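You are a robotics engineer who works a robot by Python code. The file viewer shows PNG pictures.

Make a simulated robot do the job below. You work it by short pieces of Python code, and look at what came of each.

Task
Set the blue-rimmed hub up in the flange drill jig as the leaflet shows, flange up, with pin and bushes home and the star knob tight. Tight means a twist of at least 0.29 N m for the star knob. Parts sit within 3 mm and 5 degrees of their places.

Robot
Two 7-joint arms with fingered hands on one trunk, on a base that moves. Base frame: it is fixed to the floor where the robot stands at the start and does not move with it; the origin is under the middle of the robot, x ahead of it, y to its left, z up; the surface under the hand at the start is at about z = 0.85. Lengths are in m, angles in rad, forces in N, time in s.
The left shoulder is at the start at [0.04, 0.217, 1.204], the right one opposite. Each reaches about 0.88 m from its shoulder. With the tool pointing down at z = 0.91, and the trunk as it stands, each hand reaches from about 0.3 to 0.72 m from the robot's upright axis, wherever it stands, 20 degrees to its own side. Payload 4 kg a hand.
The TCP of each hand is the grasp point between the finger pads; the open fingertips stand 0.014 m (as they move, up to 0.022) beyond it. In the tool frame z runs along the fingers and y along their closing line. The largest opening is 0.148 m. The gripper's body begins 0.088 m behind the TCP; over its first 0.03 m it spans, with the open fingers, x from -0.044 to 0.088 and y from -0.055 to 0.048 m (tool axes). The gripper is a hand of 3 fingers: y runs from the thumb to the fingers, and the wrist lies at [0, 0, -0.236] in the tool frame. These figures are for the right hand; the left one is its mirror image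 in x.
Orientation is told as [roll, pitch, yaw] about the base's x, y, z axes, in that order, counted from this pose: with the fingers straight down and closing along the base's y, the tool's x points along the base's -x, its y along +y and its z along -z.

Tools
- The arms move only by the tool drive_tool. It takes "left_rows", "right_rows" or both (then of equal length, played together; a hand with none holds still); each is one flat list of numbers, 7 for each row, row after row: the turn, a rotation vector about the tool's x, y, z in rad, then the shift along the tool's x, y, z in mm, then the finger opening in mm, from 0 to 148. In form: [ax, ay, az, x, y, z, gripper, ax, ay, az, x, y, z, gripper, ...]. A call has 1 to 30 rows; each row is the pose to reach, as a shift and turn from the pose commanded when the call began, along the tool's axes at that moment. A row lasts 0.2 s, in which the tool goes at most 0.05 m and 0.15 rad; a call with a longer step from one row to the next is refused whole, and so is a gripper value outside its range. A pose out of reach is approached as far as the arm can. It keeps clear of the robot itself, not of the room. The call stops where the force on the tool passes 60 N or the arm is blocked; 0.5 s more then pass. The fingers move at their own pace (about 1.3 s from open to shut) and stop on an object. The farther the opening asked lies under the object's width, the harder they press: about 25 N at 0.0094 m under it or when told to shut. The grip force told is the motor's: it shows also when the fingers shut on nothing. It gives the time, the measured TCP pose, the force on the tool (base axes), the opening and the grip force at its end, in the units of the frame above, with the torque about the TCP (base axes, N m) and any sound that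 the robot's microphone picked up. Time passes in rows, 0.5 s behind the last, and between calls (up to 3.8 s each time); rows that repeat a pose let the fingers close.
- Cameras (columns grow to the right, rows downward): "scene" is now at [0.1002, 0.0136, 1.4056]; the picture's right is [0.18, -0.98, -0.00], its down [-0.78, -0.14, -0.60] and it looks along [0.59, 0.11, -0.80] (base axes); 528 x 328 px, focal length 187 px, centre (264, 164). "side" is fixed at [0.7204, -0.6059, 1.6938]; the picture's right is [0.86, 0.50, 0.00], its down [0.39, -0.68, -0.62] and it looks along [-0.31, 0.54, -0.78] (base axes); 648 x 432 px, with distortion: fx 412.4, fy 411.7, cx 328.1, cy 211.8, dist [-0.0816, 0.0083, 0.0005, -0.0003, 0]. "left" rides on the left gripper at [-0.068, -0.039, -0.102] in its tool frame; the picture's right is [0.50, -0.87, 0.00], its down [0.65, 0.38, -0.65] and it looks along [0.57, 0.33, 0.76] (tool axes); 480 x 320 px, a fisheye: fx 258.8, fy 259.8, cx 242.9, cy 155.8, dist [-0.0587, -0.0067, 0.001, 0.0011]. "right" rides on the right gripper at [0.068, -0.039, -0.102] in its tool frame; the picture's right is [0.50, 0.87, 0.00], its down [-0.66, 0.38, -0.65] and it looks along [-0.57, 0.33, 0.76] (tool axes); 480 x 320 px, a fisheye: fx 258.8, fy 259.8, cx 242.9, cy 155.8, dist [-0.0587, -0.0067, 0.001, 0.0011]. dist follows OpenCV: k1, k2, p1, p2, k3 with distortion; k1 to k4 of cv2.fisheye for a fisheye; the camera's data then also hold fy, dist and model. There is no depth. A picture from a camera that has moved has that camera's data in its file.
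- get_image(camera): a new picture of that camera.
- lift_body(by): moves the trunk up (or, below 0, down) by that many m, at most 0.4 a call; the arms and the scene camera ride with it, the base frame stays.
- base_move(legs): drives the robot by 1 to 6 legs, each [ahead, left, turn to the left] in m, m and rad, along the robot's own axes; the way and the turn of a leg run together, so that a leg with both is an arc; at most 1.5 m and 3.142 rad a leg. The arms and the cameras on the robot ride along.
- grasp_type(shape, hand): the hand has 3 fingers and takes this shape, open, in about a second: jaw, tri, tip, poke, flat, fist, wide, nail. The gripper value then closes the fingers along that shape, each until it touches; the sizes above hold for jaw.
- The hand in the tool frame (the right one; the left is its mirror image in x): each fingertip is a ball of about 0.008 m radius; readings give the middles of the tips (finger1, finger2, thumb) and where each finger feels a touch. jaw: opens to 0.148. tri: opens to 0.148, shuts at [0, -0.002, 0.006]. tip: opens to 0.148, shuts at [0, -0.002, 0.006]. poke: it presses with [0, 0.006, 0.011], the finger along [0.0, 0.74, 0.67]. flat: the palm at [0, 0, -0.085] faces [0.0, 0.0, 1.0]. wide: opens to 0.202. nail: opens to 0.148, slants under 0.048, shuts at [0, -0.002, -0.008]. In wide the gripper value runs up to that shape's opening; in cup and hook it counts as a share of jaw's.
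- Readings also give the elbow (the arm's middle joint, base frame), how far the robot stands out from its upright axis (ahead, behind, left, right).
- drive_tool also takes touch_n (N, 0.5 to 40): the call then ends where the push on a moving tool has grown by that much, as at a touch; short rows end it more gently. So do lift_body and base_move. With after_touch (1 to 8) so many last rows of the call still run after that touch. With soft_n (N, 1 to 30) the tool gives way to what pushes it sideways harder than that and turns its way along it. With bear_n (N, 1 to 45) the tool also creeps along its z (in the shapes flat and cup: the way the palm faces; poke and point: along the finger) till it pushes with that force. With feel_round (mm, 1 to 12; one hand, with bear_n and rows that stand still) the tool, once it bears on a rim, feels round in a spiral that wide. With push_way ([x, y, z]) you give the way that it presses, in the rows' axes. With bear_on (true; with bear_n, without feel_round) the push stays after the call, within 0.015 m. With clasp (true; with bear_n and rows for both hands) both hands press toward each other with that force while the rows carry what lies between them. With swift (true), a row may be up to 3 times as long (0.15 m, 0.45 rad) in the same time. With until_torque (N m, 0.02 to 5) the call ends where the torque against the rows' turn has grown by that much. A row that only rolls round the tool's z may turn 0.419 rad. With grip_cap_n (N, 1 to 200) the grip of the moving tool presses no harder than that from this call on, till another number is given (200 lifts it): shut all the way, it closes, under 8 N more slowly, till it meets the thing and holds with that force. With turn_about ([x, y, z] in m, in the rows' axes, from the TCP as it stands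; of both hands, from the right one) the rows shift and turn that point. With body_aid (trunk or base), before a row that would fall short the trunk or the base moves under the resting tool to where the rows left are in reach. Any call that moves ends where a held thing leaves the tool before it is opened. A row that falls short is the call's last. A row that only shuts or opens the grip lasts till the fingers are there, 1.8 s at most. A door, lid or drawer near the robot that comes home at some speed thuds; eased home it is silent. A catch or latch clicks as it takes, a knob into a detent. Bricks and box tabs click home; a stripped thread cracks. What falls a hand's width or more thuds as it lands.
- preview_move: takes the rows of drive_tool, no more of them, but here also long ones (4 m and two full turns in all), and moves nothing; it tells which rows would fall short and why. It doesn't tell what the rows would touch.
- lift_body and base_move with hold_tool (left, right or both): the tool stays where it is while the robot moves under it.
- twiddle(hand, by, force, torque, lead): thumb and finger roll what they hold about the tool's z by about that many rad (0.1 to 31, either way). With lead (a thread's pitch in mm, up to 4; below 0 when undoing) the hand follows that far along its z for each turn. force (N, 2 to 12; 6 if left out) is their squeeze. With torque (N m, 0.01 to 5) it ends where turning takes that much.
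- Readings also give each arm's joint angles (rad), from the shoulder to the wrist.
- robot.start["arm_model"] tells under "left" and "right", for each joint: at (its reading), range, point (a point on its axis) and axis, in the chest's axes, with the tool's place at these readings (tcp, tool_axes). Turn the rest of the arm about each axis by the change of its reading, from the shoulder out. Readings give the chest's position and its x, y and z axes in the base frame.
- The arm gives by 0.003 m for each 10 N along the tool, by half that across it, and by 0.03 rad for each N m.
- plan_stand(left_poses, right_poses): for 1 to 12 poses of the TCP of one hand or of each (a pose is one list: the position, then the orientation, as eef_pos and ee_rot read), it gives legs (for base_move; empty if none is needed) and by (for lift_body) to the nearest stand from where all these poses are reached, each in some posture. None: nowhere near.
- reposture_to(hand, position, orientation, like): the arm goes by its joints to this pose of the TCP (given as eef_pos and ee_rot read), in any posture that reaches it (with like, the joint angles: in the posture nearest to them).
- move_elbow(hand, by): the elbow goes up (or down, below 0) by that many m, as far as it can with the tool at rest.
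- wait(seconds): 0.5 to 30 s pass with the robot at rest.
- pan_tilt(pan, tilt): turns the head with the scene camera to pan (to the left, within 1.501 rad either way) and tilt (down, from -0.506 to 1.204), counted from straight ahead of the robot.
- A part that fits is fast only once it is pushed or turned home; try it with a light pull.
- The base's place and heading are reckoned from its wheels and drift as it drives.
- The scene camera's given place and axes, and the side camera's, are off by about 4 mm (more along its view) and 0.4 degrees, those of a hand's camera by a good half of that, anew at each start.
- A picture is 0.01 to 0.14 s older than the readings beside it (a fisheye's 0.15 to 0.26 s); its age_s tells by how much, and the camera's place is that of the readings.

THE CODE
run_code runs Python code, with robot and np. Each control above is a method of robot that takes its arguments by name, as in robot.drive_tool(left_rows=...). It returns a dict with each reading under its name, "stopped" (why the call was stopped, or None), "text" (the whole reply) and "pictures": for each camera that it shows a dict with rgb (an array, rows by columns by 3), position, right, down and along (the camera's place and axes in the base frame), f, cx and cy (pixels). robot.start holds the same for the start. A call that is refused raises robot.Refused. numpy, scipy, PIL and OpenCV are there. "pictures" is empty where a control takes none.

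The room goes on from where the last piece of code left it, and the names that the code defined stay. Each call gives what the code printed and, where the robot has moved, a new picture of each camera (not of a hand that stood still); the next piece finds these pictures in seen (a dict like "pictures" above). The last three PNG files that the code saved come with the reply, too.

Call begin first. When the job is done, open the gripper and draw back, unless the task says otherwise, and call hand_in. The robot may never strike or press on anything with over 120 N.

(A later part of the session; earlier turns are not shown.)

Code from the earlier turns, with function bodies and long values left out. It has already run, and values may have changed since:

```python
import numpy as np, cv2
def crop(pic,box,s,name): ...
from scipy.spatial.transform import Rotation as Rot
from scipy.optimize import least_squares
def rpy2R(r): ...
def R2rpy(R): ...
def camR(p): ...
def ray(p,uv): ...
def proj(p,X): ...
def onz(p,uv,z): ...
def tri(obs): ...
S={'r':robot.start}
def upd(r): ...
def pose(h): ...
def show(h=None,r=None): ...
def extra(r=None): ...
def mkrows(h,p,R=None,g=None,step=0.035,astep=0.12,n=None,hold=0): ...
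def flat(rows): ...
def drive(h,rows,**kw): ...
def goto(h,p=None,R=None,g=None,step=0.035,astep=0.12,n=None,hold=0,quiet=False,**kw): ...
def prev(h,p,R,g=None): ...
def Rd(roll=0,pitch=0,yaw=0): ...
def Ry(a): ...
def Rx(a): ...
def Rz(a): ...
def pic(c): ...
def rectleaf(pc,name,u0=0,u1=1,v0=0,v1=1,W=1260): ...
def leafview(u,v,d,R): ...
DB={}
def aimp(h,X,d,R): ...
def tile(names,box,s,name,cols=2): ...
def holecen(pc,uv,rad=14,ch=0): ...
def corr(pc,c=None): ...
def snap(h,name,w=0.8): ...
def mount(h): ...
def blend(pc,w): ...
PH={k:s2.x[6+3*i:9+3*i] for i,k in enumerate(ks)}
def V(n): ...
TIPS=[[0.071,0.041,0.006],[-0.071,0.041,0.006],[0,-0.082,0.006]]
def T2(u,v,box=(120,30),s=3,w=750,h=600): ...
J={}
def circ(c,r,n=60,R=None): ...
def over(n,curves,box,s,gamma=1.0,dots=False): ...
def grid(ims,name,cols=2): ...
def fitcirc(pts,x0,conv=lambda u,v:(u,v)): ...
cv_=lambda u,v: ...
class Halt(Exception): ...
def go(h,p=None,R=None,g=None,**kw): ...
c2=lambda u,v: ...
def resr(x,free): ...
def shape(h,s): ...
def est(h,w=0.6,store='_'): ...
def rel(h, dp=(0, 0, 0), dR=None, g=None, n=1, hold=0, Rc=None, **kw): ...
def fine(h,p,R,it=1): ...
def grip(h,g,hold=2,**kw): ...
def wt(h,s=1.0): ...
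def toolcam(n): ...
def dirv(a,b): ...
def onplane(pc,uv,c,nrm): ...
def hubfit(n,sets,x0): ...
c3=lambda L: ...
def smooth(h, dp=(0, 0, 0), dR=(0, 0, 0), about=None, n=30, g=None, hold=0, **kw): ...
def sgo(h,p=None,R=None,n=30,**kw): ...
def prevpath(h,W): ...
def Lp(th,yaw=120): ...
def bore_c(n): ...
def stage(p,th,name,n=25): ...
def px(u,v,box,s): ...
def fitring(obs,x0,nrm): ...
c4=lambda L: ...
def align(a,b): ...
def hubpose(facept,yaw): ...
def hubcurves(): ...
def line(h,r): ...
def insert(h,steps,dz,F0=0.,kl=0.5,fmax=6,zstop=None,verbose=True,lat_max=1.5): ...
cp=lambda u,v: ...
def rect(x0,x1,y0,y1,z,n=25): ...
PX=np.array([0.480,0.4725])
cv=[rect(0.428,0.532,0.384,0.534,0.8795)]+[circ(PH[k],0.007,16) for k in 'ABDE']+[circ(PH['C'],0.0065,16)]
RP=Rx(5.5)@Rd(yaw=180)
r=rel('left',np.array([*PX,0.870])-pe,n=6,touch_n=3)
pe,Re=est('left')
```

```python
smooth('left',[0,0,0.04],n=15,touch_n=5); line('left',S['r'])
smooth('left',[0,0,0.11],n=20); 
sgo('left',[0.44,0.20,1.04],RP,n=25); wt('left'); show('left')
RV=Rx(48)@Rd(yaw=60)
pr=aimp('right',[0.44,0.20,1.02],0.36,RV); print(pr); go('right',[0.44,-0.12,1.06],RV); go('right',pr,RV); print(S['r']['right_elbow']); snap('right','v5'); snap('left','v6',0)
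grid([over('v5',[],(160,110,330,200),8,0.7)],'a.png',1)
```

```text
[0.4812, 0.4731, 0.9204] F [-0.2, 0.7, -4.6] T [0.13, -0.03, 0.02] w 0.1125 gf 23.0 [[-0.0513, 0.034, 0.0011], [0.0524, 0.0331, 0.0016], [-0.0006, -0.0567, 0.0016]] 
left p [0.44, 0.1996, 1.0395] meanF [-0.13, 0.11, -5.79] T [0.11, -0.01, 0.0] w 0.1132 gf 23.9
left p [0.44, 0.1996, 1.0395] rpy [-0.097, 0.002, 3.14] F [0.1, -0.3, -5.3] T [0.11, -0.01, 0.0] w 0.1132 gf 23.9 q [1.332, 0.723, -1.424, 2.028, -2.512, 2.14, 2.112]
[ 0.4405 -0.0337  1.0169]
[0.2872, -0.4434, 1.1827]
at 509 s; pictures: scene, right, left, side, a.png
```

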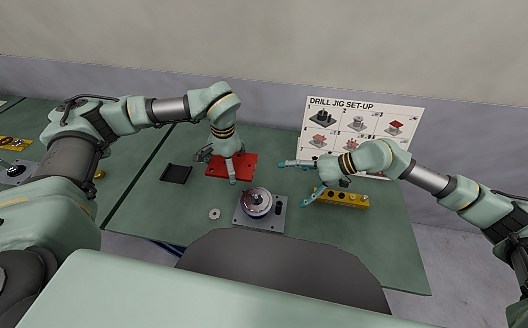

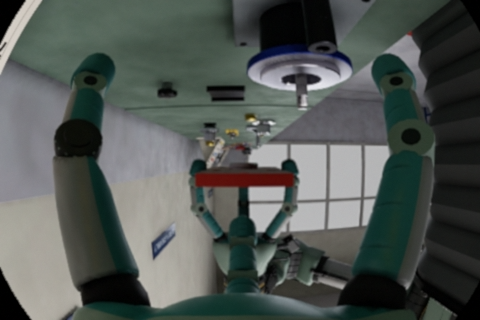

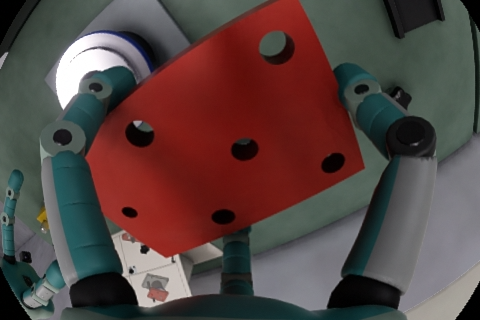

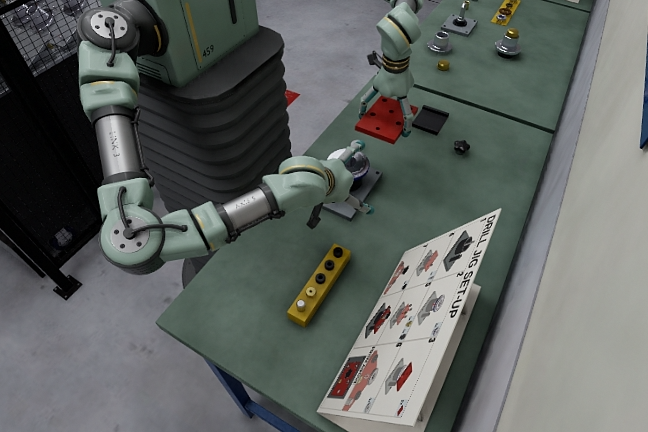

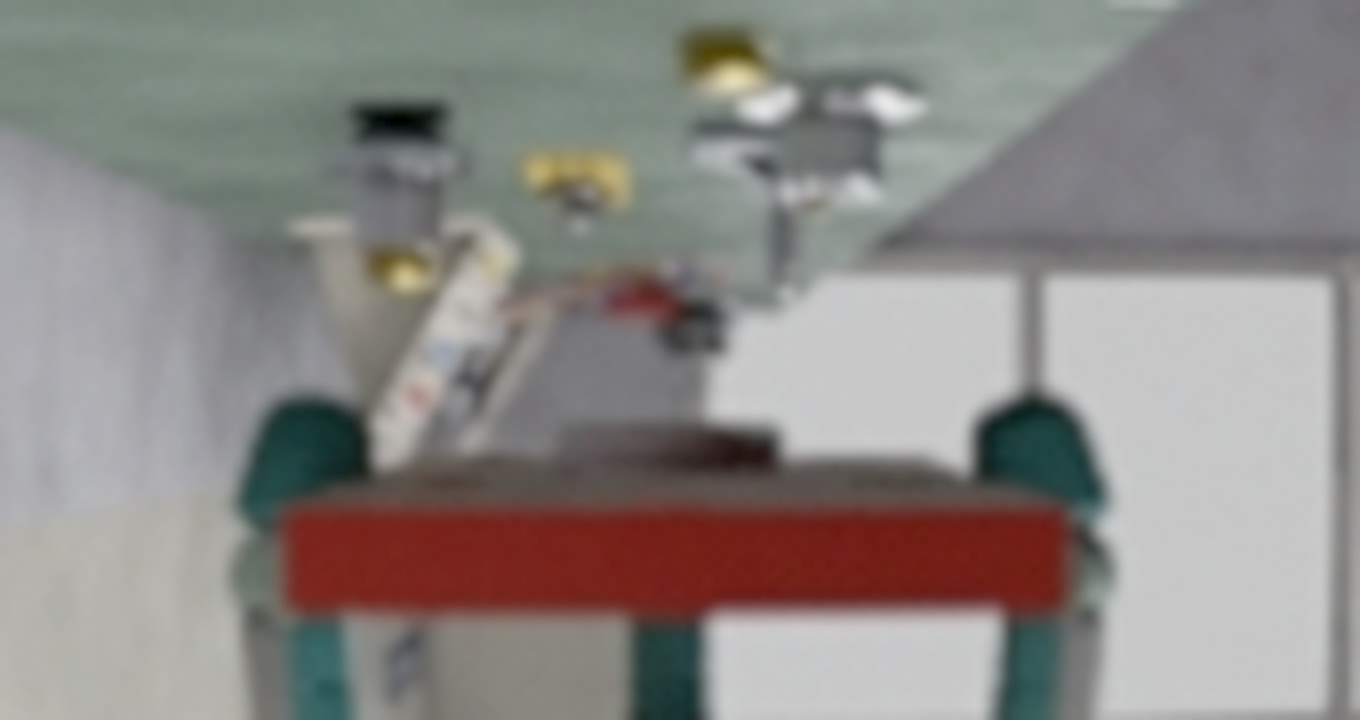

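```python
PM={'C':np.array([0,0,0.]),'P':np.array([0,-0.080,0]),'A':np.array([.035,-.035,0]),'B':np.array([-.035,-.035,0]),'D':np.array([.035,.035,0]),'E':np.array([-.035,.035,0])}
HR={'C':0.0064,'P':0.0051,'A':.007,'B':.007,'D':.007,'E':.007}
def platecurves(t,R):
    return [t+rect(-0.052,0.052,-0.098,0.052,0,20)@R.T]+[circ(t+R@PM[k],HR[k],18,R) for k in PM]
def edgefit(pc,t,R,keys='CPABDE',edges=True,it=3,rng=4.):
    # refine a plate pose on image edges (red channel minus green), pc in the frame of t,R
    from scipy.ndimage import map_coordinates,gaussian_filter
    rgb=np.asarray(pc['rgb']).astype(float); im=gaussian_filter(rgb[...,0]-rgb[...,1],0.5)
    pts=[];nr=[]
    for k in keys:
        for a in np.linspace(0,2*np.pi,20,endpoint=False):
            u=np.array([np.cos(a),np.sin(a),0]); pts.append(PM[k]+HR[k]*u); nr.append(u)
    pts=np.array(pts); nr=np.array(nr); x=np.zeros(6)
    def W(x,P_): return t+x[:3]+P_@(Rot.from_rotvec(x[3:]).as_matrix()@R).T
    for j in range(it):
        uv=proj(pc,W(x,pts)); n2=proj(pc,W(x,pts+nr*1e-4))-uv; n2/=np.linalg.norm(n2,axis=1)[:,None]
        s=np.arange(-rng,rng+.01,0.1); prof=np.array([map_coordinates(im,[(uv[:,1]+n2[:,1]*q),(uv[:,0]+n2[:,0]*q)],order=3,mode='nearest') for q in s])
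        g=np.gradient(prof,axis=0); bi=g.argmax(0); ok=(g.max(0)>0.6)&(bi>0)&(bi<len(s)-1); tg=uv+n2*s[bi][:,None]
        f=lambda x:(((proj(pc,W(x,pts))-tg)*n2).sum(1))[ok]
        so=least_squares(f,x,x_scale=[.001]*3+[.01]*3,loss='soft_l1',f_scale=0.3); x=so.x; rng=max(2.,rng*0.6)
    return t+x[:3],Rot.from_rotvec(x[3:]).as_matrix()@R,np.sqrt(np.mean(so.fun**2)),ok.sum()
def platepnp(pc,obs,t,R):
    def f(x): return np.concatenate([proj(pc,t+x[:3]+Rot.from_rotvec(x[3:]).as_matrix()@R@PM[k])[0]-uv for k,uv in obs.items()])
    s=least_squares(f,np.zeros(6),x_scale=[.001]*3+[.01]*3); return t+s.x[:3],Rot.from_rotvec(s.x[3:]).as_matrix()@R
tc=toolcam('v6')
t0=RP.T@(PH['C']-np.array([0.4805,0.4726,0.8693])); R0p=RP.T.copy()
t1,R1=platepnp(tc,dict(C=(244.5,149),P=(129.5,212),A=(223.5,217),B=(140,133),D=(332.5,162.5),E=(276.5,47)),t0,R0p)
tP,RPl,e,n=edgefit(tc,t1,R1); print(t0,t1,tP,np.degrees(Rot.from_matrix(RPl@R0p.T).as_rotvec()),e,n)
DB['_t']=dict(tc,cam=None)
grid([over('_t',platecurves(tP,RPl),(80,0,380,270),4,0.7)],'b.png',1)
```

```text
[-0.0004 -0.0102 -0.0095] [-0.0002 -0.005  -0.0101] [-0.0004 -0.005  -0.0107] [-1.3361  0.0639 -0.1682] 0.37812019374135397 120
at 509 s; pictures: b.png
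```

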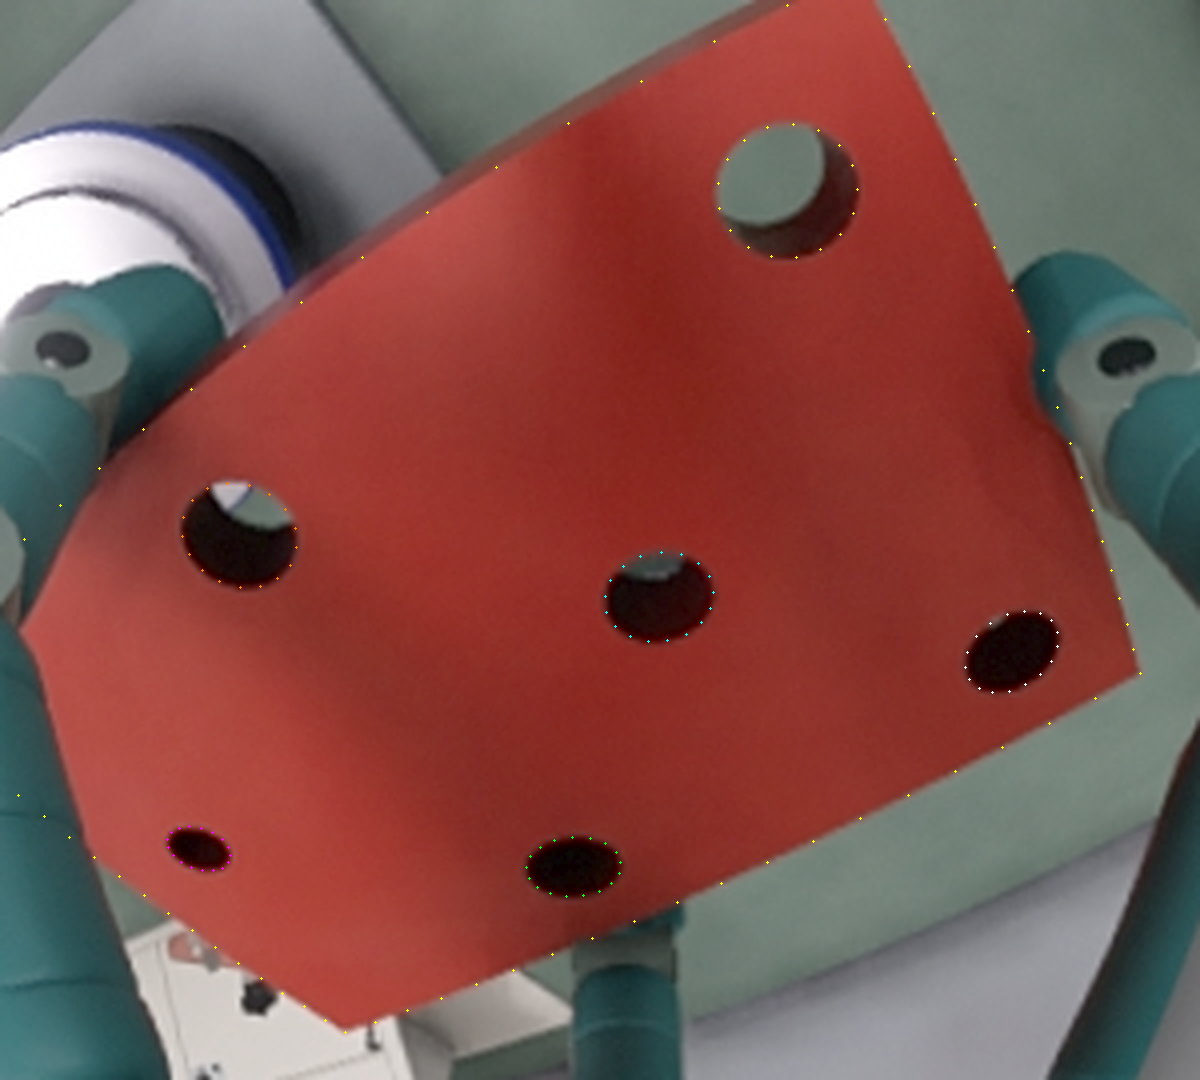

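```python
RV=Rx(42)@Rd(yaw=60)
pr=aimp('right',[0.38,0.092,0.96],0.33,RV); print(pr,[pr+RV@np.array(t) for t in TIPS]); go('right',[0.42,-0.12,1.02],RV); go('right',pr,RV); print(S['r']['right_elbow'])
def platepose(Ctop,yaw=0):
    R=Rz(yaw)@RPl.T; return np.array(Ctop)-R@tP,R
ST=np.array([0.3800,0.0918])
p,R=platepose([*ST,1.02]); sgo('left',p,R,n=25); fine('left',p,R)
p,R=platepose([*ST,0.993]); sgo('left',p,R,n=10,touch_n=3); line('left',S['r']); fine('left',p,R); show('left')
snap('right','w0'); pe,Re=est('left',store='w1')
cv=platecurves(pe+Re@tP,Re@RPl)[:2]+[circ(J['stud'],0.005,12),circ(J['post'],0.011,20)]
grid([over('w0',cv,(170,120,320,220),8,0.7)],'a.png',1)
```

```text
[ 0.3805 -0.1108  0.9776] [array([ 0.3095, -0.1373,  0.9457]), array([ 0.3805, -0.0459,  1.028 ]), array([ 0.4515, -0.1373,  0.9457])]
[0.2287, -0.498, 1.1986]
left fine err mm [ 0.0644 -1.001  -0.1174] deg [ 0.2499 -0.2839  0.1011]
[0.3807, 0.0895, 0.982] F [0.8, -0.2, -6.4] T [0.1, 0.0, -0.04] w 0.1132 gf 23.8 [[-0.0521, 0.0348, 0.0013], [0.0521, 0.0338, 0.0006], [-0.0003, -0.0561, 0.002]] 
left fine err mm [ 0.3533 -0.7061  0.1909] deg [ 0.1729 -0.2058 -0.5045]
left p [0.3799, 0.0878, 0.9829] rpy [-0.122, 0.003, 3.13] F [-0.3, 0.3, -5.8] T [0.13, -0.01, 0.0] w 0.1125 gf 23.8 q [1.234, 0.422, -1.541, 2.08, -2.648, 2.169, 2.447]
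at 525 s; pictures: scene, right, left, side, a.png
```

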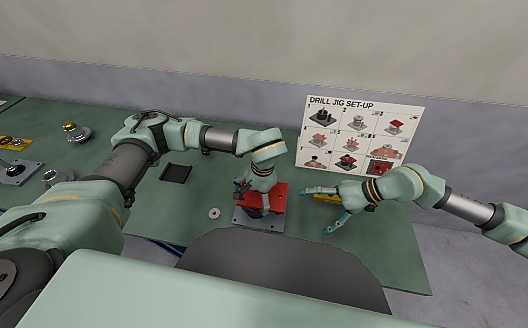

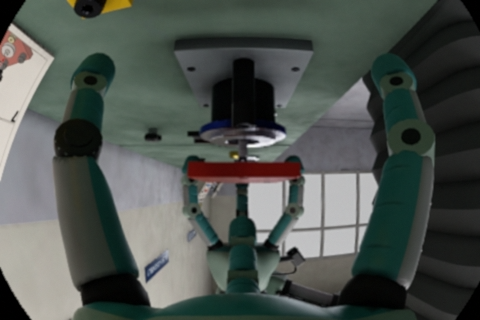

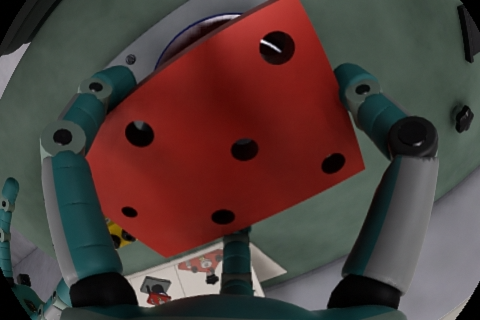

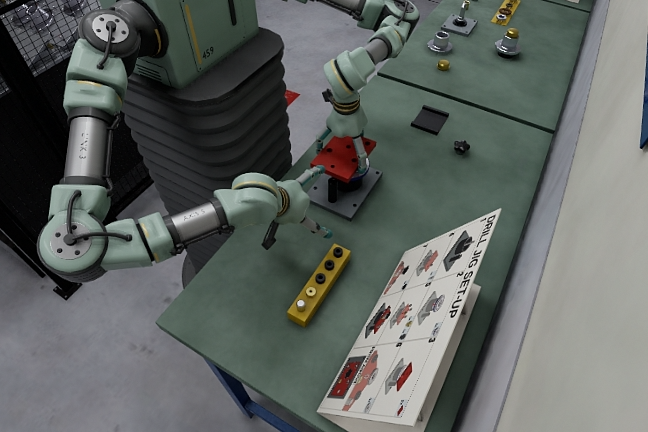

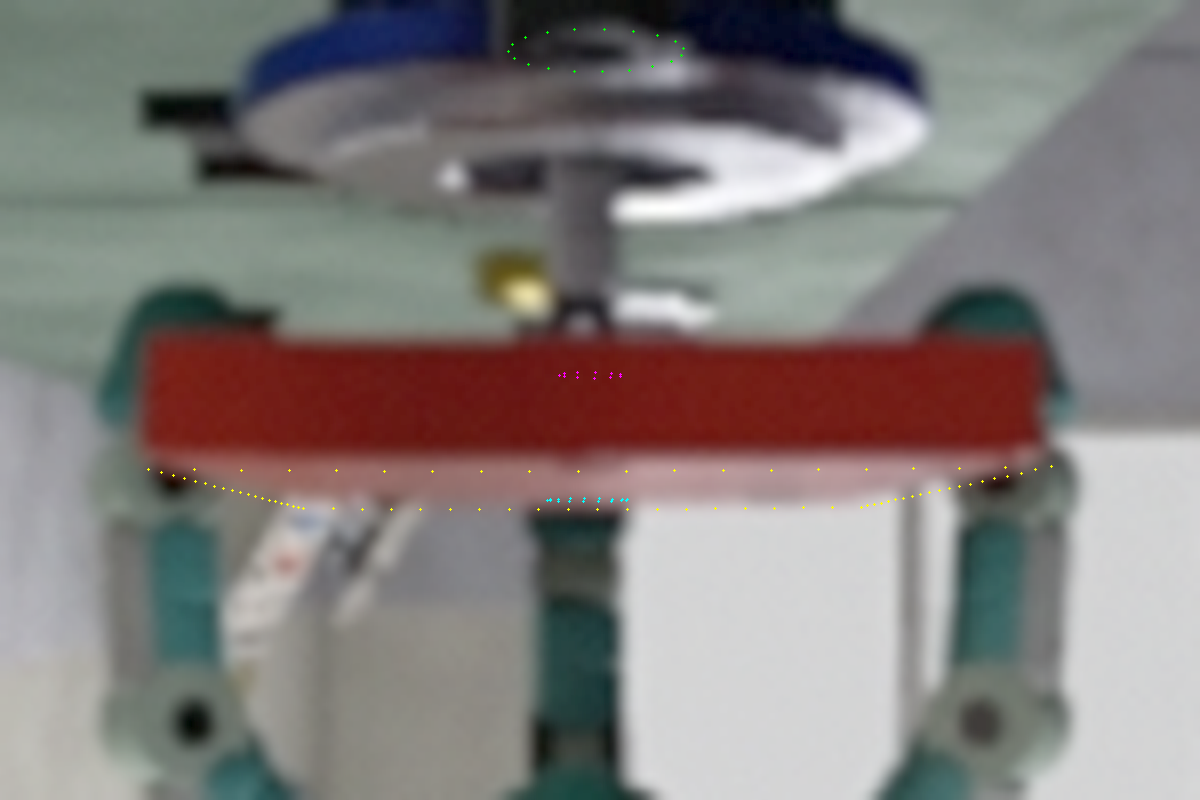

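```python
wt('left',0.5)
print(insert('left',12,0.0015,F0=-5.8,kl=0.5,fmax=4,zstop=0.93))
snap('left','w2'); grid([over('w2',[],(80,0,380,270),3,0.7)],'b.png',1)
```

```text
left p [0.38, 0.0878, 0.9829] meanF [0.3, 0.01, -5.95] T [0.08, 0.0, -0.01] w 0.1125 gf 23.4
[0.3815, 0.0886, 0.9796] F [-0.11, 0.04, -5.33] T [0.09, 0.02, -0.03] w 0.1125 gf 23.5 [[-0.0522, 0.0343, 0.001], [0.0528, 0.0335, 0.0008], [0.0001, -0.0564, 0.0014]] 
[0.38, 0.0878, 0.9774] F [-0.59, 0.0, -5.98] T [0.11, 0.01, 0.02] w 0.1125 gf 23.5 [[-0.0513, 0.0339, 0.0007], [0.0514, 0.034, 0.001], [0.0001, -0.0563, 0.0022]] 
[0.3802, 0.0875, 0.9761] F [-0.08, -0.34, -5.59] T [0.11, 0.01, -0.01] w 0.1125 gf 23.1 [[-0.052, 0.0343, 0.0012], [0.052, 0.0334, 0.0017], [-0.0001, -0.0558, 0.0019]] 
[0.3784, 0.0877, 0.9751] F [0.21, -0.27, -5.83] T [0.07, 0.03, -0.03] w 0.1125 gf 23.2 [[-0.0514, 0.0344, 0.0009], [0.0522, 0.0342, 0.0015], [-0.0001, -0.056, 0.0021]] 
[0.3809, 0.0876, 0.9746] F [0.06, -0.2, -6.06] T [0.12, 0.01, 0.0] w 0.1125 gf 23.0 [[-0.0517, 0.0341, 0.0011], [0.0523, 0.0338, 0.0008], [0.0002, -0.0557, 0.0025]] 
[0.381, 0.0888, 0.9726] F [-0.09, 0.1, -6.05] T [0.1, 0.01, -0.04] w 0.1125 gf 23.7 [[-0.0513, 0.034, 0.0008], [0.0513, 0.034, 0.0009], [0.0003, -0.0559, 0.0019]] 
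[0.3807, 0.0891, 0.9696] F [0.26, -0.15, -5.94] T [0.13, 0.0, 0.0] w 0.113 gf 23.3 [[-0.0518, 0.0342, 0.0017], [0.0525, 0.0338, 0.0011], [0.0007, -0.0564, 0.0022]] 
[0.3803, 0.0878, 0.9688] F [-0.27, 0.65, -5.35] T [0.14, 0.02, -0.02] w 0.113 gf 23.4 [[-0.052, 0.0339, 0.0009], [0.052, 0.0337, 0.0009], [0.0004, -0.0556, 0.0026]] 
[0.3808, 0.0872, 0.9688] F [-0.02, 0.12, -5.69] T [0.11, -0.01, -0.02] w 0.113 gf 23.0 [[-0.0527, 0.0335, 0.0006], [0.0524, 0.0337, 0.0015], [0.0011, -0.056, 0.0022]] 
[0.3793, 0.089, 0.9662] F [-0.06, -0.13, -5.75] T [0.14, 0.05, 0.01] w 0.113 gf 23.5 [[-0.0522, 0.0338, 0.0018], [0.0521, 0.0338, 0.0009], [-0.0002, -0.0564, 0.0019]] 
[0.3797, 0.089, 0.9661] F [0.16, 0.02, -5.92] T [0.12, -0.03, -0.01] w 0.113 gf 23.4 [[-0.0529, 0.0338, 0.0005], [0.0519, 0.034, 0.0011], [-0.0003, -0.0558, 0.0021]] 
[0.3795, 0.0878, 0.9646] F [0.64, 0.77, -5.33] T [0.13, 0.02, 0.01] w 0.113 gf 23.6 [[-0.0525, 0.0341, 0.0011], [0.0523, 0.0338, 0.0006], [0.0006, -0.0566, 0.0016]] 
steps
at 542 s; pictures: scene, left, side, b.png
```

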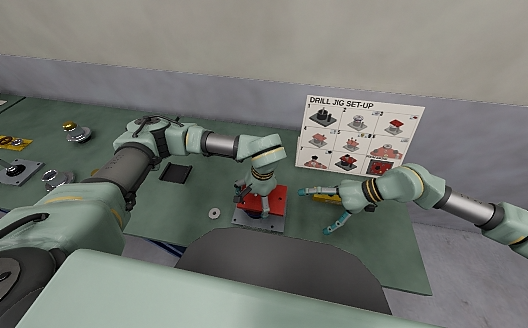

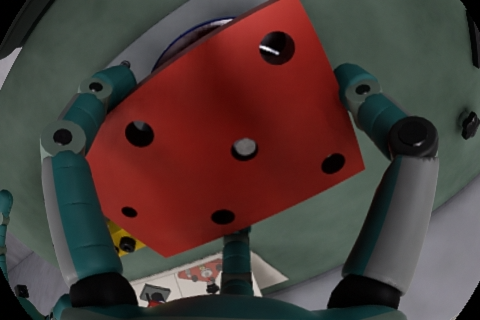

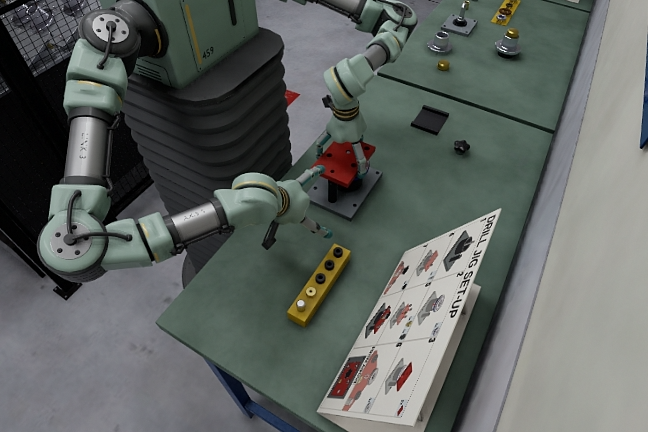

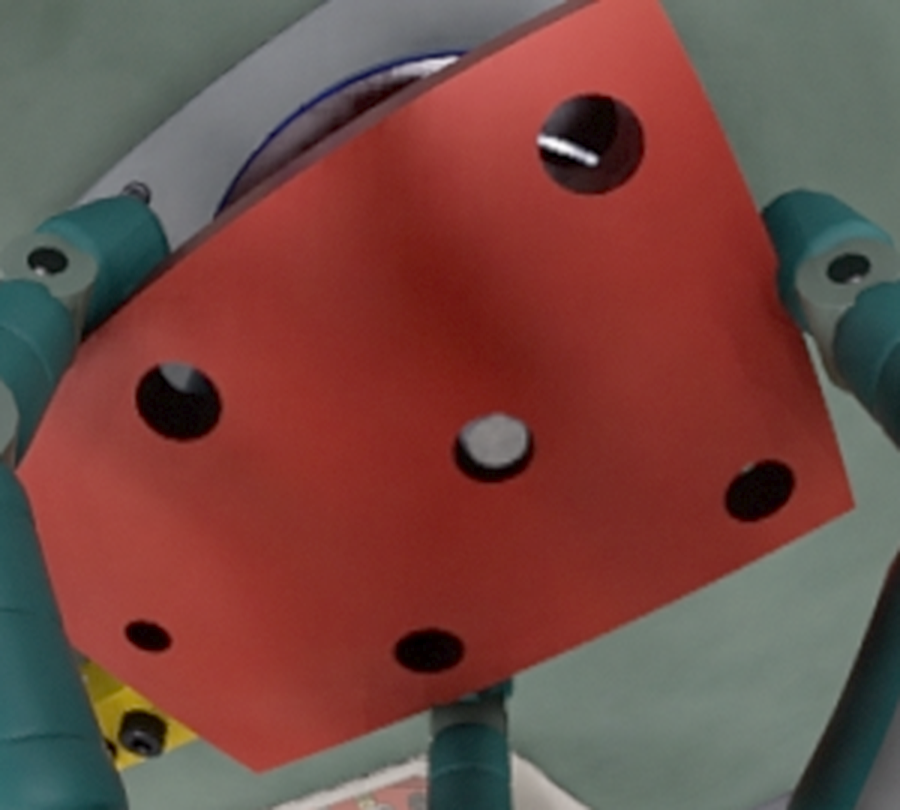

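```python
print(insert('left',10,0.002,F0=-5.8,kl=0.5,fmax=4,zstop=0.948))
snap('right','w3'); pe,Re=est('left',store='w4')
tP2,RP2,e,n=edgefit(toolcam('w4'),tP,RPl,keys='PABDE'); Rw=Re@RP2; print(pe+Re@tP2,pe+Re@tP2+Rw@PM['P'],np.degrees(Rot.from_matrix(Rw).as_rotvec()),e)
grid([over('w3',[],(170,90,320,190),8,0.6)],'a.png',1)
```

```text
[0.3806, 0.0888, 0.9605] F [0.0, -0.11, -5.92] T [0.11, -0.01, -0.02] w 0.1131 gf 24.1 [[-0.0519, 0.0338, 0.001], [0.0516, 0.0343, 0.0005], [0.0005, -0.0554, 0.0024]] 
[0.3795, 0.0883, 0.9605] F [-0.08, 0.03, -5.84] T [0.11, 0.0, 0.0] w 0.113 gf 24.3 [[-0.052, 0.0344, 0.0001], [0.0523, 0.0329, 0.0006], [0.0005, -0.0557, 0.0022]] 
[0.3803, 0.0894, 0.9581] F [-0.09, -0.04, -5.5] T [0.16, 0.02, -0.01] w 0.113 gf 23.9 [[-0.0511, 0.0335, 0.0], [0.0525, 0.0335, 0.0009], [0.0007, -0.055, 0.0017]] 
[0.3812, 0.0888, 0.9556] F [-0.11, -0.01, -5.77] T [0.1, -0.03, -0.02] w 0.113 gf 23.2 [[-0.0518, 0.034, 0.0006], [0.0518, 0.034, 0.0004], [0.0003, -0.055, 0.0024]] 
[0.3796, 0.0892, 0.953] F [0.2, 0.13, -5.7] T [0.08, 0.0, -0.01] w 0.113 gf 23.3 [[-0.0519, 0.0332, 0.0004], [0.0524, 0.0342, 0.0011], [-0.0001, -0.055, 0.0018]] 
[0.3805, 0.0887, 0.9516] F [-0.11, -0.02, -5.64] T [0.13, -0.01, 0.03] w 0.113 gf 23.7 [[-0.0513, 0.0338, -0.0001], [0.0518, 0.0335, 0.0012], [0.0006, -0.0554, 0.0021]] 
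[0.381, 0.0888, 0.9504] F [0.18, 0.1, -5.34] T [0.13, 0.03, -0.04] w 0.113 gf 24.0 [[-0.0513, 0.0341, 0.0003], [0.0516, 0.0335, 0.0004], [-0.0002, -0.0553, 0.0019]] 
[0.3804, 0.0889, 0.9485] F [0.36, -0.47, -5.4] T [0.1, 0.01, -0.01] w 0.113 gf 23.6 [[-0.0524, 0.0342, -0.0011], [0.052, 0.0334, -0.0007], [-0.0006, -0.0545, 0.0023]] 
[0.3815, 0.0888, 0.9454] F [0.41, -0.42, -5.36] T [0.09, -0.01, 0.02] w 0.1131 gf 23.2 [[-0.0522, 0.0341, 0.0004], [0.0523, 0.0337, 0.0002], [0.0003, -0.0549, 0.0023]] 
depth
[0.3803 0.0925 0.9571] [0.3796 0.0125 0.9566] [ 0.3618 -0.0006 -0.5209] 0.475736020979082
at 558 s; pictures: scene, left, side, a.png
```

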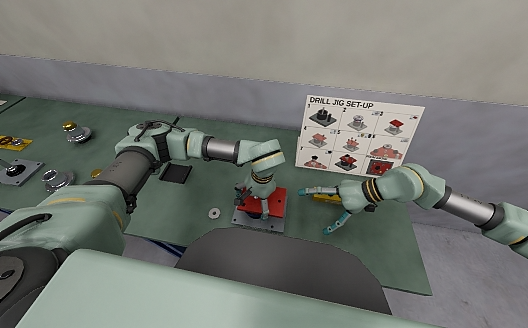

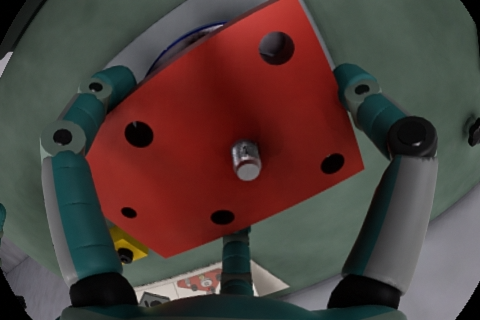

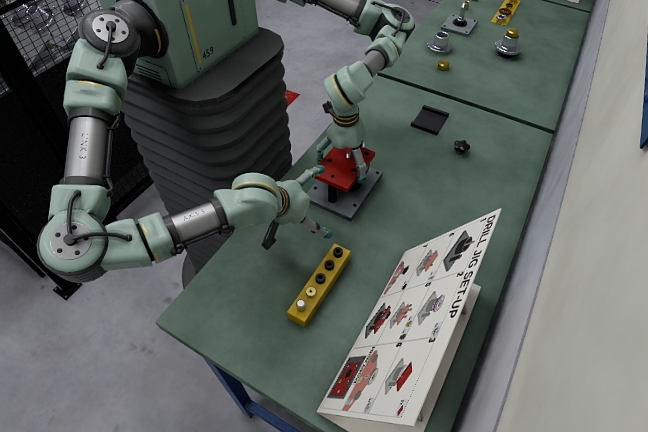

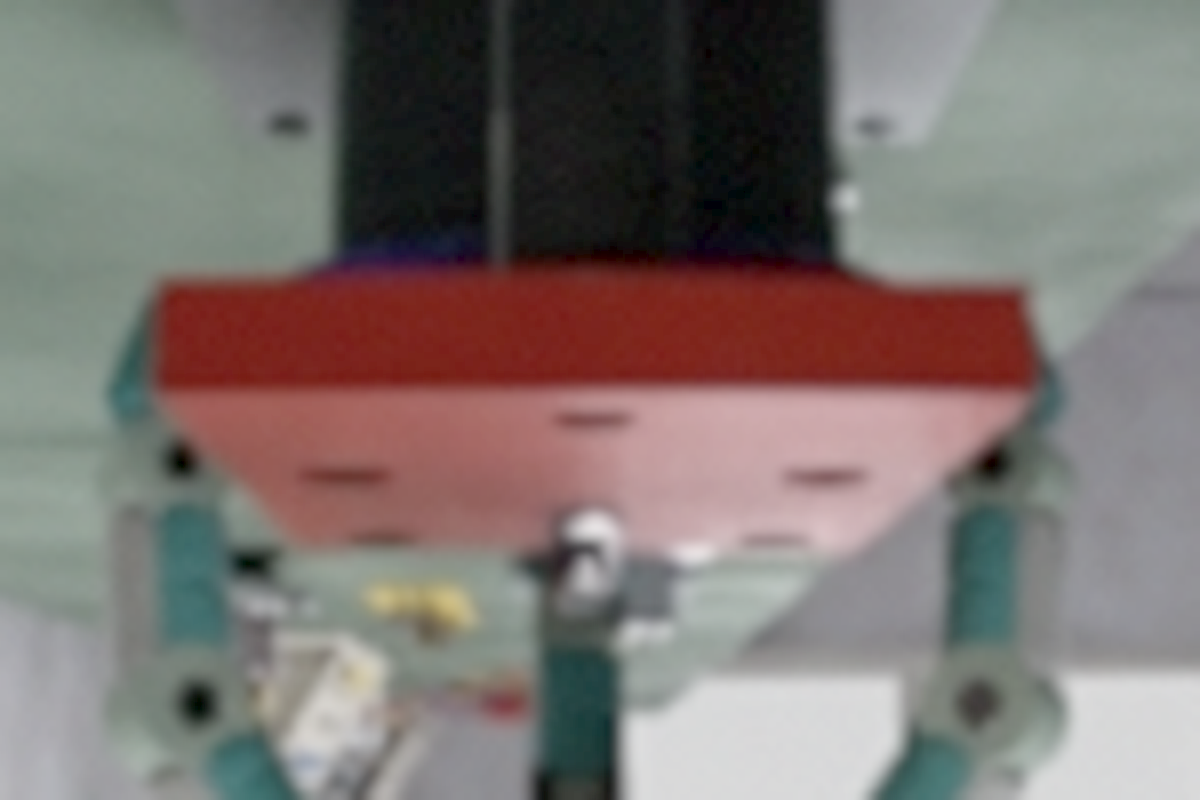

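```python
r=rel('left',[0,0,0],dR=[0,0,np.radians(0.35)],n=2,hold=2); line('left',r)
print(insert('left',8,0.0015,F0=-5.8,kl=0.4,fmax=7,zstop=0.935))
snap('right','w5'); pe,Re=est('left',store='w6')
tP2,RP2,e,n=edgefit(toolcam('w6'),tP2,RP2,keys='PABDE'); Rw=Re@RP2; print(pe+Re@tP2,pe+Re@tP2+Rw@PM['P'],np.degrees(Rot.from_matrix(Rw).as_rotvec()),e)
grid([over('w5',[],(170,90,320,190),8,0.6)],'a.png',1)
```

```text
[0.3815, 0.0888, 0.9454] F [0.17, -0.66, -5.81] T [0.11, 0.0, 0.02] w 0.1129 gf 23.8 [[-0.0522, 0.034, -0.0003], [0.0524, 0.0338, -0.0002], [-0.0003, -0.0548, 0.0024]] 
[0.381, 0.0889, 0.9439] F [0.15, -0.24, -3.65] T [0.03, 0.02, 0.01] w 0.1129 gf 23.3 [[-0.0516, 0.0336, 0.0005], [0.0513, 0.033, -0.0006], [-0.0005, -0.0556, 0.0019]] 
[0.381, 0.0889, 0.9435] F [0.46, 0.38, -0.29] T [-0.02, 0.03, 0.0] w 0.1123 gf 23.2 [[-0.0518, 0.0338, -0.0002], [0.0523, 0.034, 0.0003], [-0.0004, -0.0551, 0.0019]] 
[0.3808, 0.0893, 0.9438] F [1.35, 0.34, 2.52] T [-0.08, -0.02, 0.02] w 0.1126 gf 22.4 [[-0.0527, 0.0336, 0.0001], [0.0518, 0.0347, 0.0], [0.0003, -0.0561, 0.002]] 
force
[0.3803 0.0922 0.9561] [0.3804 0.0122 0.9559] [0.1334 0.0524 0.0994] 0.465207617676085
at 565 s; pictures: scene, side, a.png
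```

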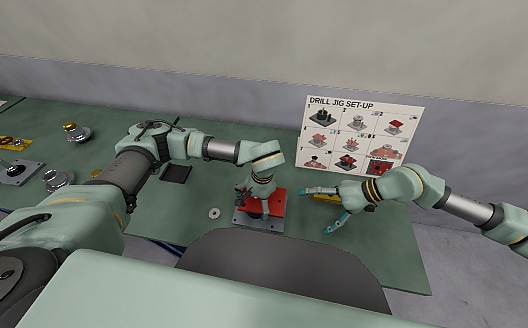

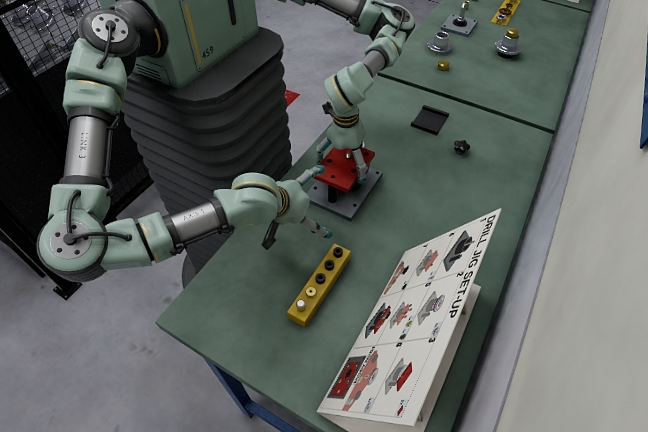

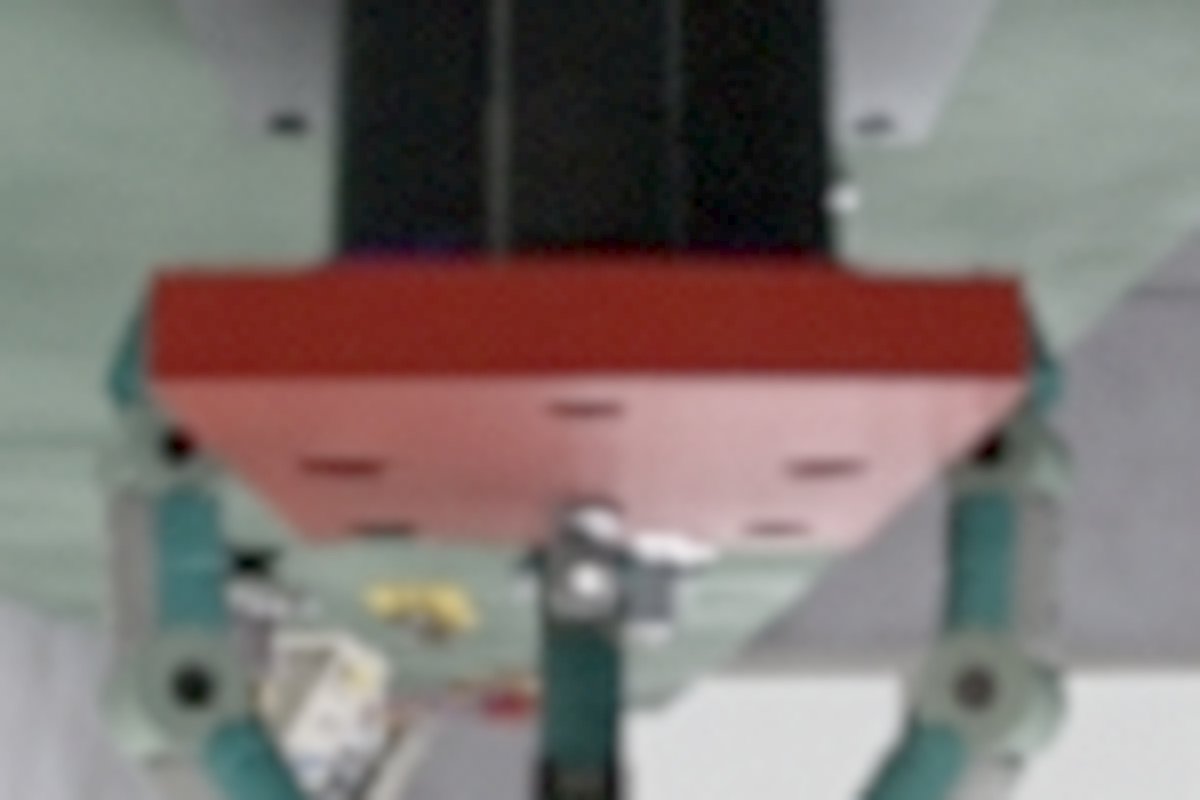

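```python
r=rel('left',[-0.0003,0,0.0008],n=1,hold=2); line('left',r)
for g in (112,118,128,146):
    r=rel('left',g=g,hold=2); line('left',r)
rel('left',[0,0,0.06],n=4,touch_n=4); line('left',S['r'])
go('right',[0.40,-0.17,1.02],Rd(yaw=60))
PF=[]
for i,yaw in enumerate([120,30]):
    R=Rd(yaw=yaw); go('left',aimp('left',[0.38,0.07,0.955],0.20,R),R,g=148); snap('left','x%d'%i)
    t,Rw,e,n=edgefit(V('x%d'%i),np.array([0.38,0.092,0.955]),np.eye(3),keys='PABDE'); print(t,t+Rw@PM['P'],np.degrees(Rot.from_matrix(Rw).as_rotvec()),e,n); PF.append((t,Rw))
grid([over('x%d'%i,platecurves(*PF[i]),(130,50,350,230),4,0.7) for i in range(2)],'a.png',2)
```

```text
[0.3808, 0.0893, 0.9438] F [1.09, 0.31, 2.84] T [-0.09, -0.01, 0.04] w 0.1126 gf 22.3 [[-0.052, 0.0338, -0.0008], [0.0518, 0.0344, 0.0], [-0.0001, -0.0563, 0.0024]] 
[0.3809, 0.0893, 0.9442] F [0.23, -0.09, -1.35] T [-0.02, -0.02, -0.01] w 0.1153 gf 9.8 [[-0.0518, 0.0338, -0.0004], [0.0519, 0.0343, 0.0004], [-0.0004, -0.0561, 0.0019]] 
[0.3808, 0.0894, 0.9442] F [0.28, 0.25, -0.28] T [0.02, -0.05, -0.01] w 0.1157 gf 0.0 None 
[0.3808, 0.0893, 0.9442] F [-0.13, 0.17, 0.28] T [0.04, 0.03, 0.02] w 0.1279 gf 0.0 None 
[0.3808, 0.0893, 0.9442] F [-0.22, 0.07, 0.06] T [-0.01, 0.02, 0.0] w 0.1471 gf 0.0 None 
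[0.3804, 0.0893, 1.002] F [-0.1, 0.2, 0.9] T [-0.02, -0.04, 0.03] w 0.1471 gf 0.0 None 
[0.3803 0.0915 0.9557] [0.3802 0.0115 0.9556] [ 0.03   -0.0665 -0.0824] 0.6560224089186575 100
[0.3804 0.091  0.9552] [0.3805 0.011  0.9553] [-0.1001 -0.2602  0.1027] 0.7598107025297612 100
at 584 s; pictures: scene, right, left, side, a.png
```

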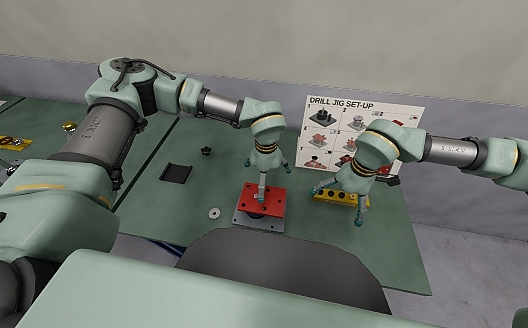

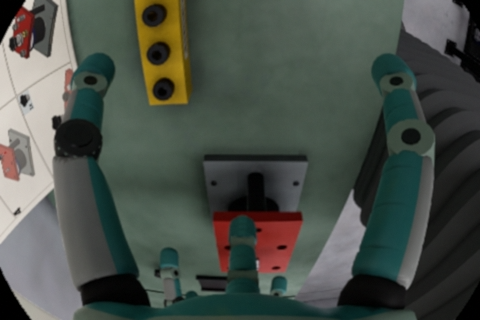

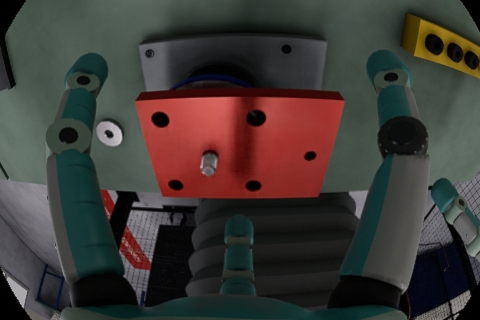

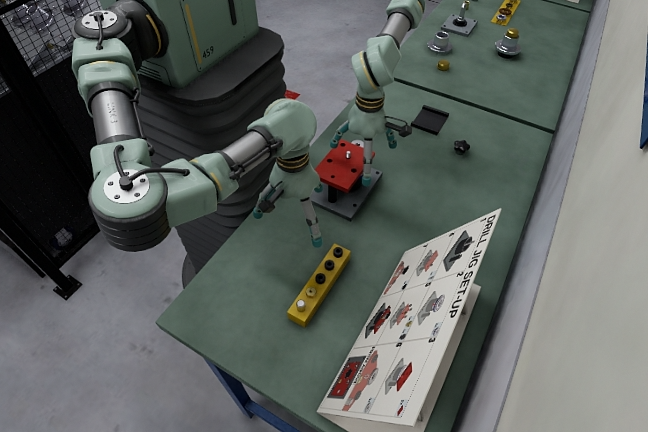

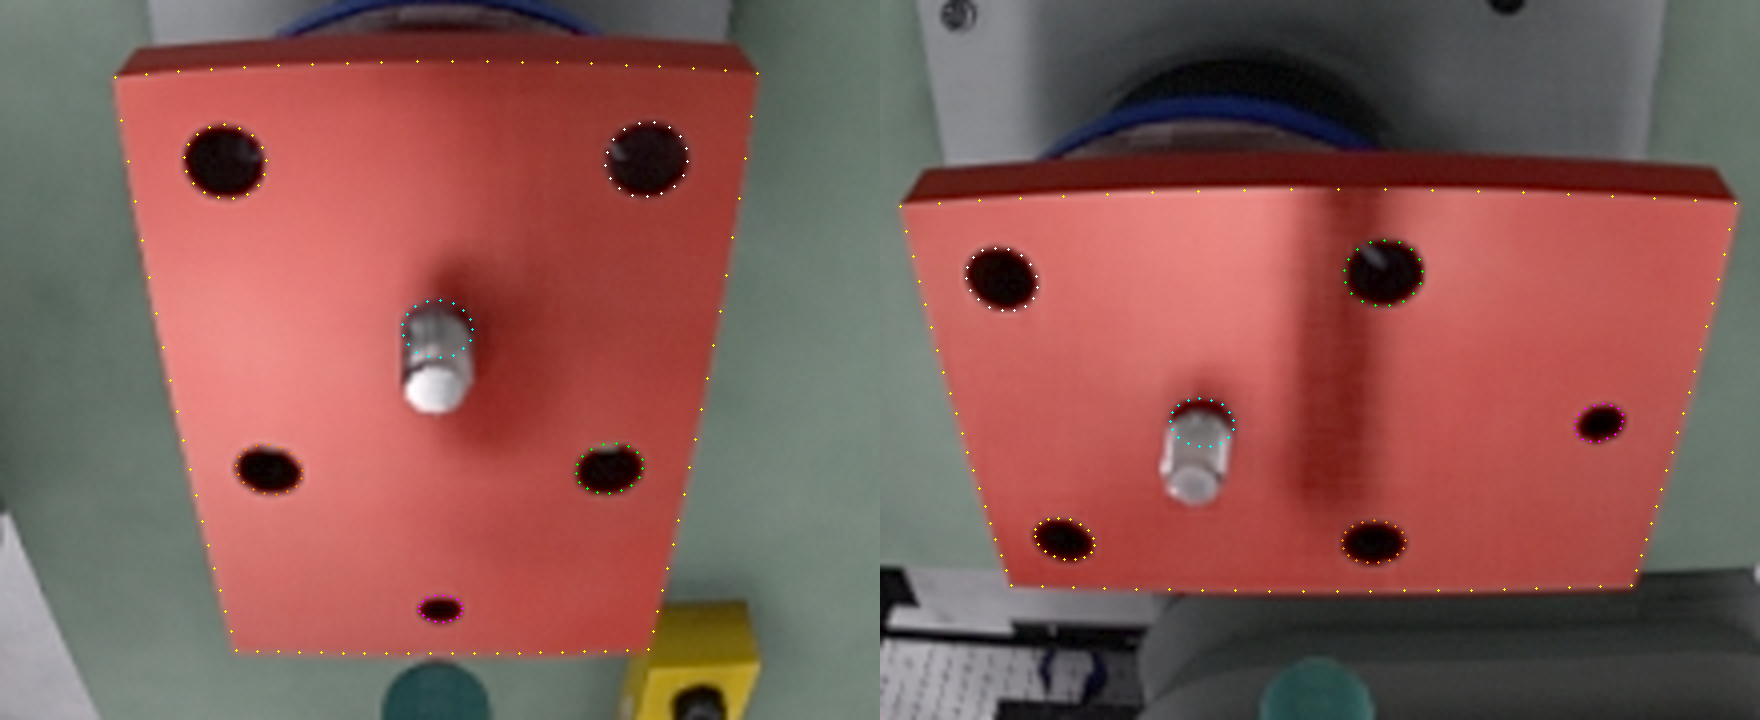

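```python
go('left',[0.44,0.30,1.06],Rd(yaw=100))
Xr=np.array([0.482,-0.23,0.89])
for i,(R,d) in enumerate([(Rd(yaw=60),0.22),(Rd(yaw=-30),0.21),(Ry(-15)@Rd(yaw=-30),0.24),(Rd(yaw=130),0.22)]):
    p=aimp('right',Xr,d,R); print(p,[round((p+R@np.array(t))[2],3) for t in TIPS])
    if i==3: go('right',[0.45,-0.25,0.99],Rd(yaw=50))
    go('right',p,R); snap('right','r%d'%i)
tile(['r0','r1','r2','r3'],(110,70,380,240),3,'a.png')
```

```text
[ 0.4824 -0.2965  0.9552] [np.float64(0.949), np.float64(0.949), np.float64(0.949)]
[ 0.4221 -0.2304  0.9476] [np.float64(0.942), np.float64(0.942), np.float64(0.942)]
[ 0.3842 -0.2304  0.947 ] [np.float64(0.931), np.float64(0.962), np.float64(0.931)]
[ 0.5446 -0.2524  0.9552] [np.float64(0.949), np.float64(0.949), np.float64(0.949)]
at 601 s; pictures: scene, right, left, side, a.png
```

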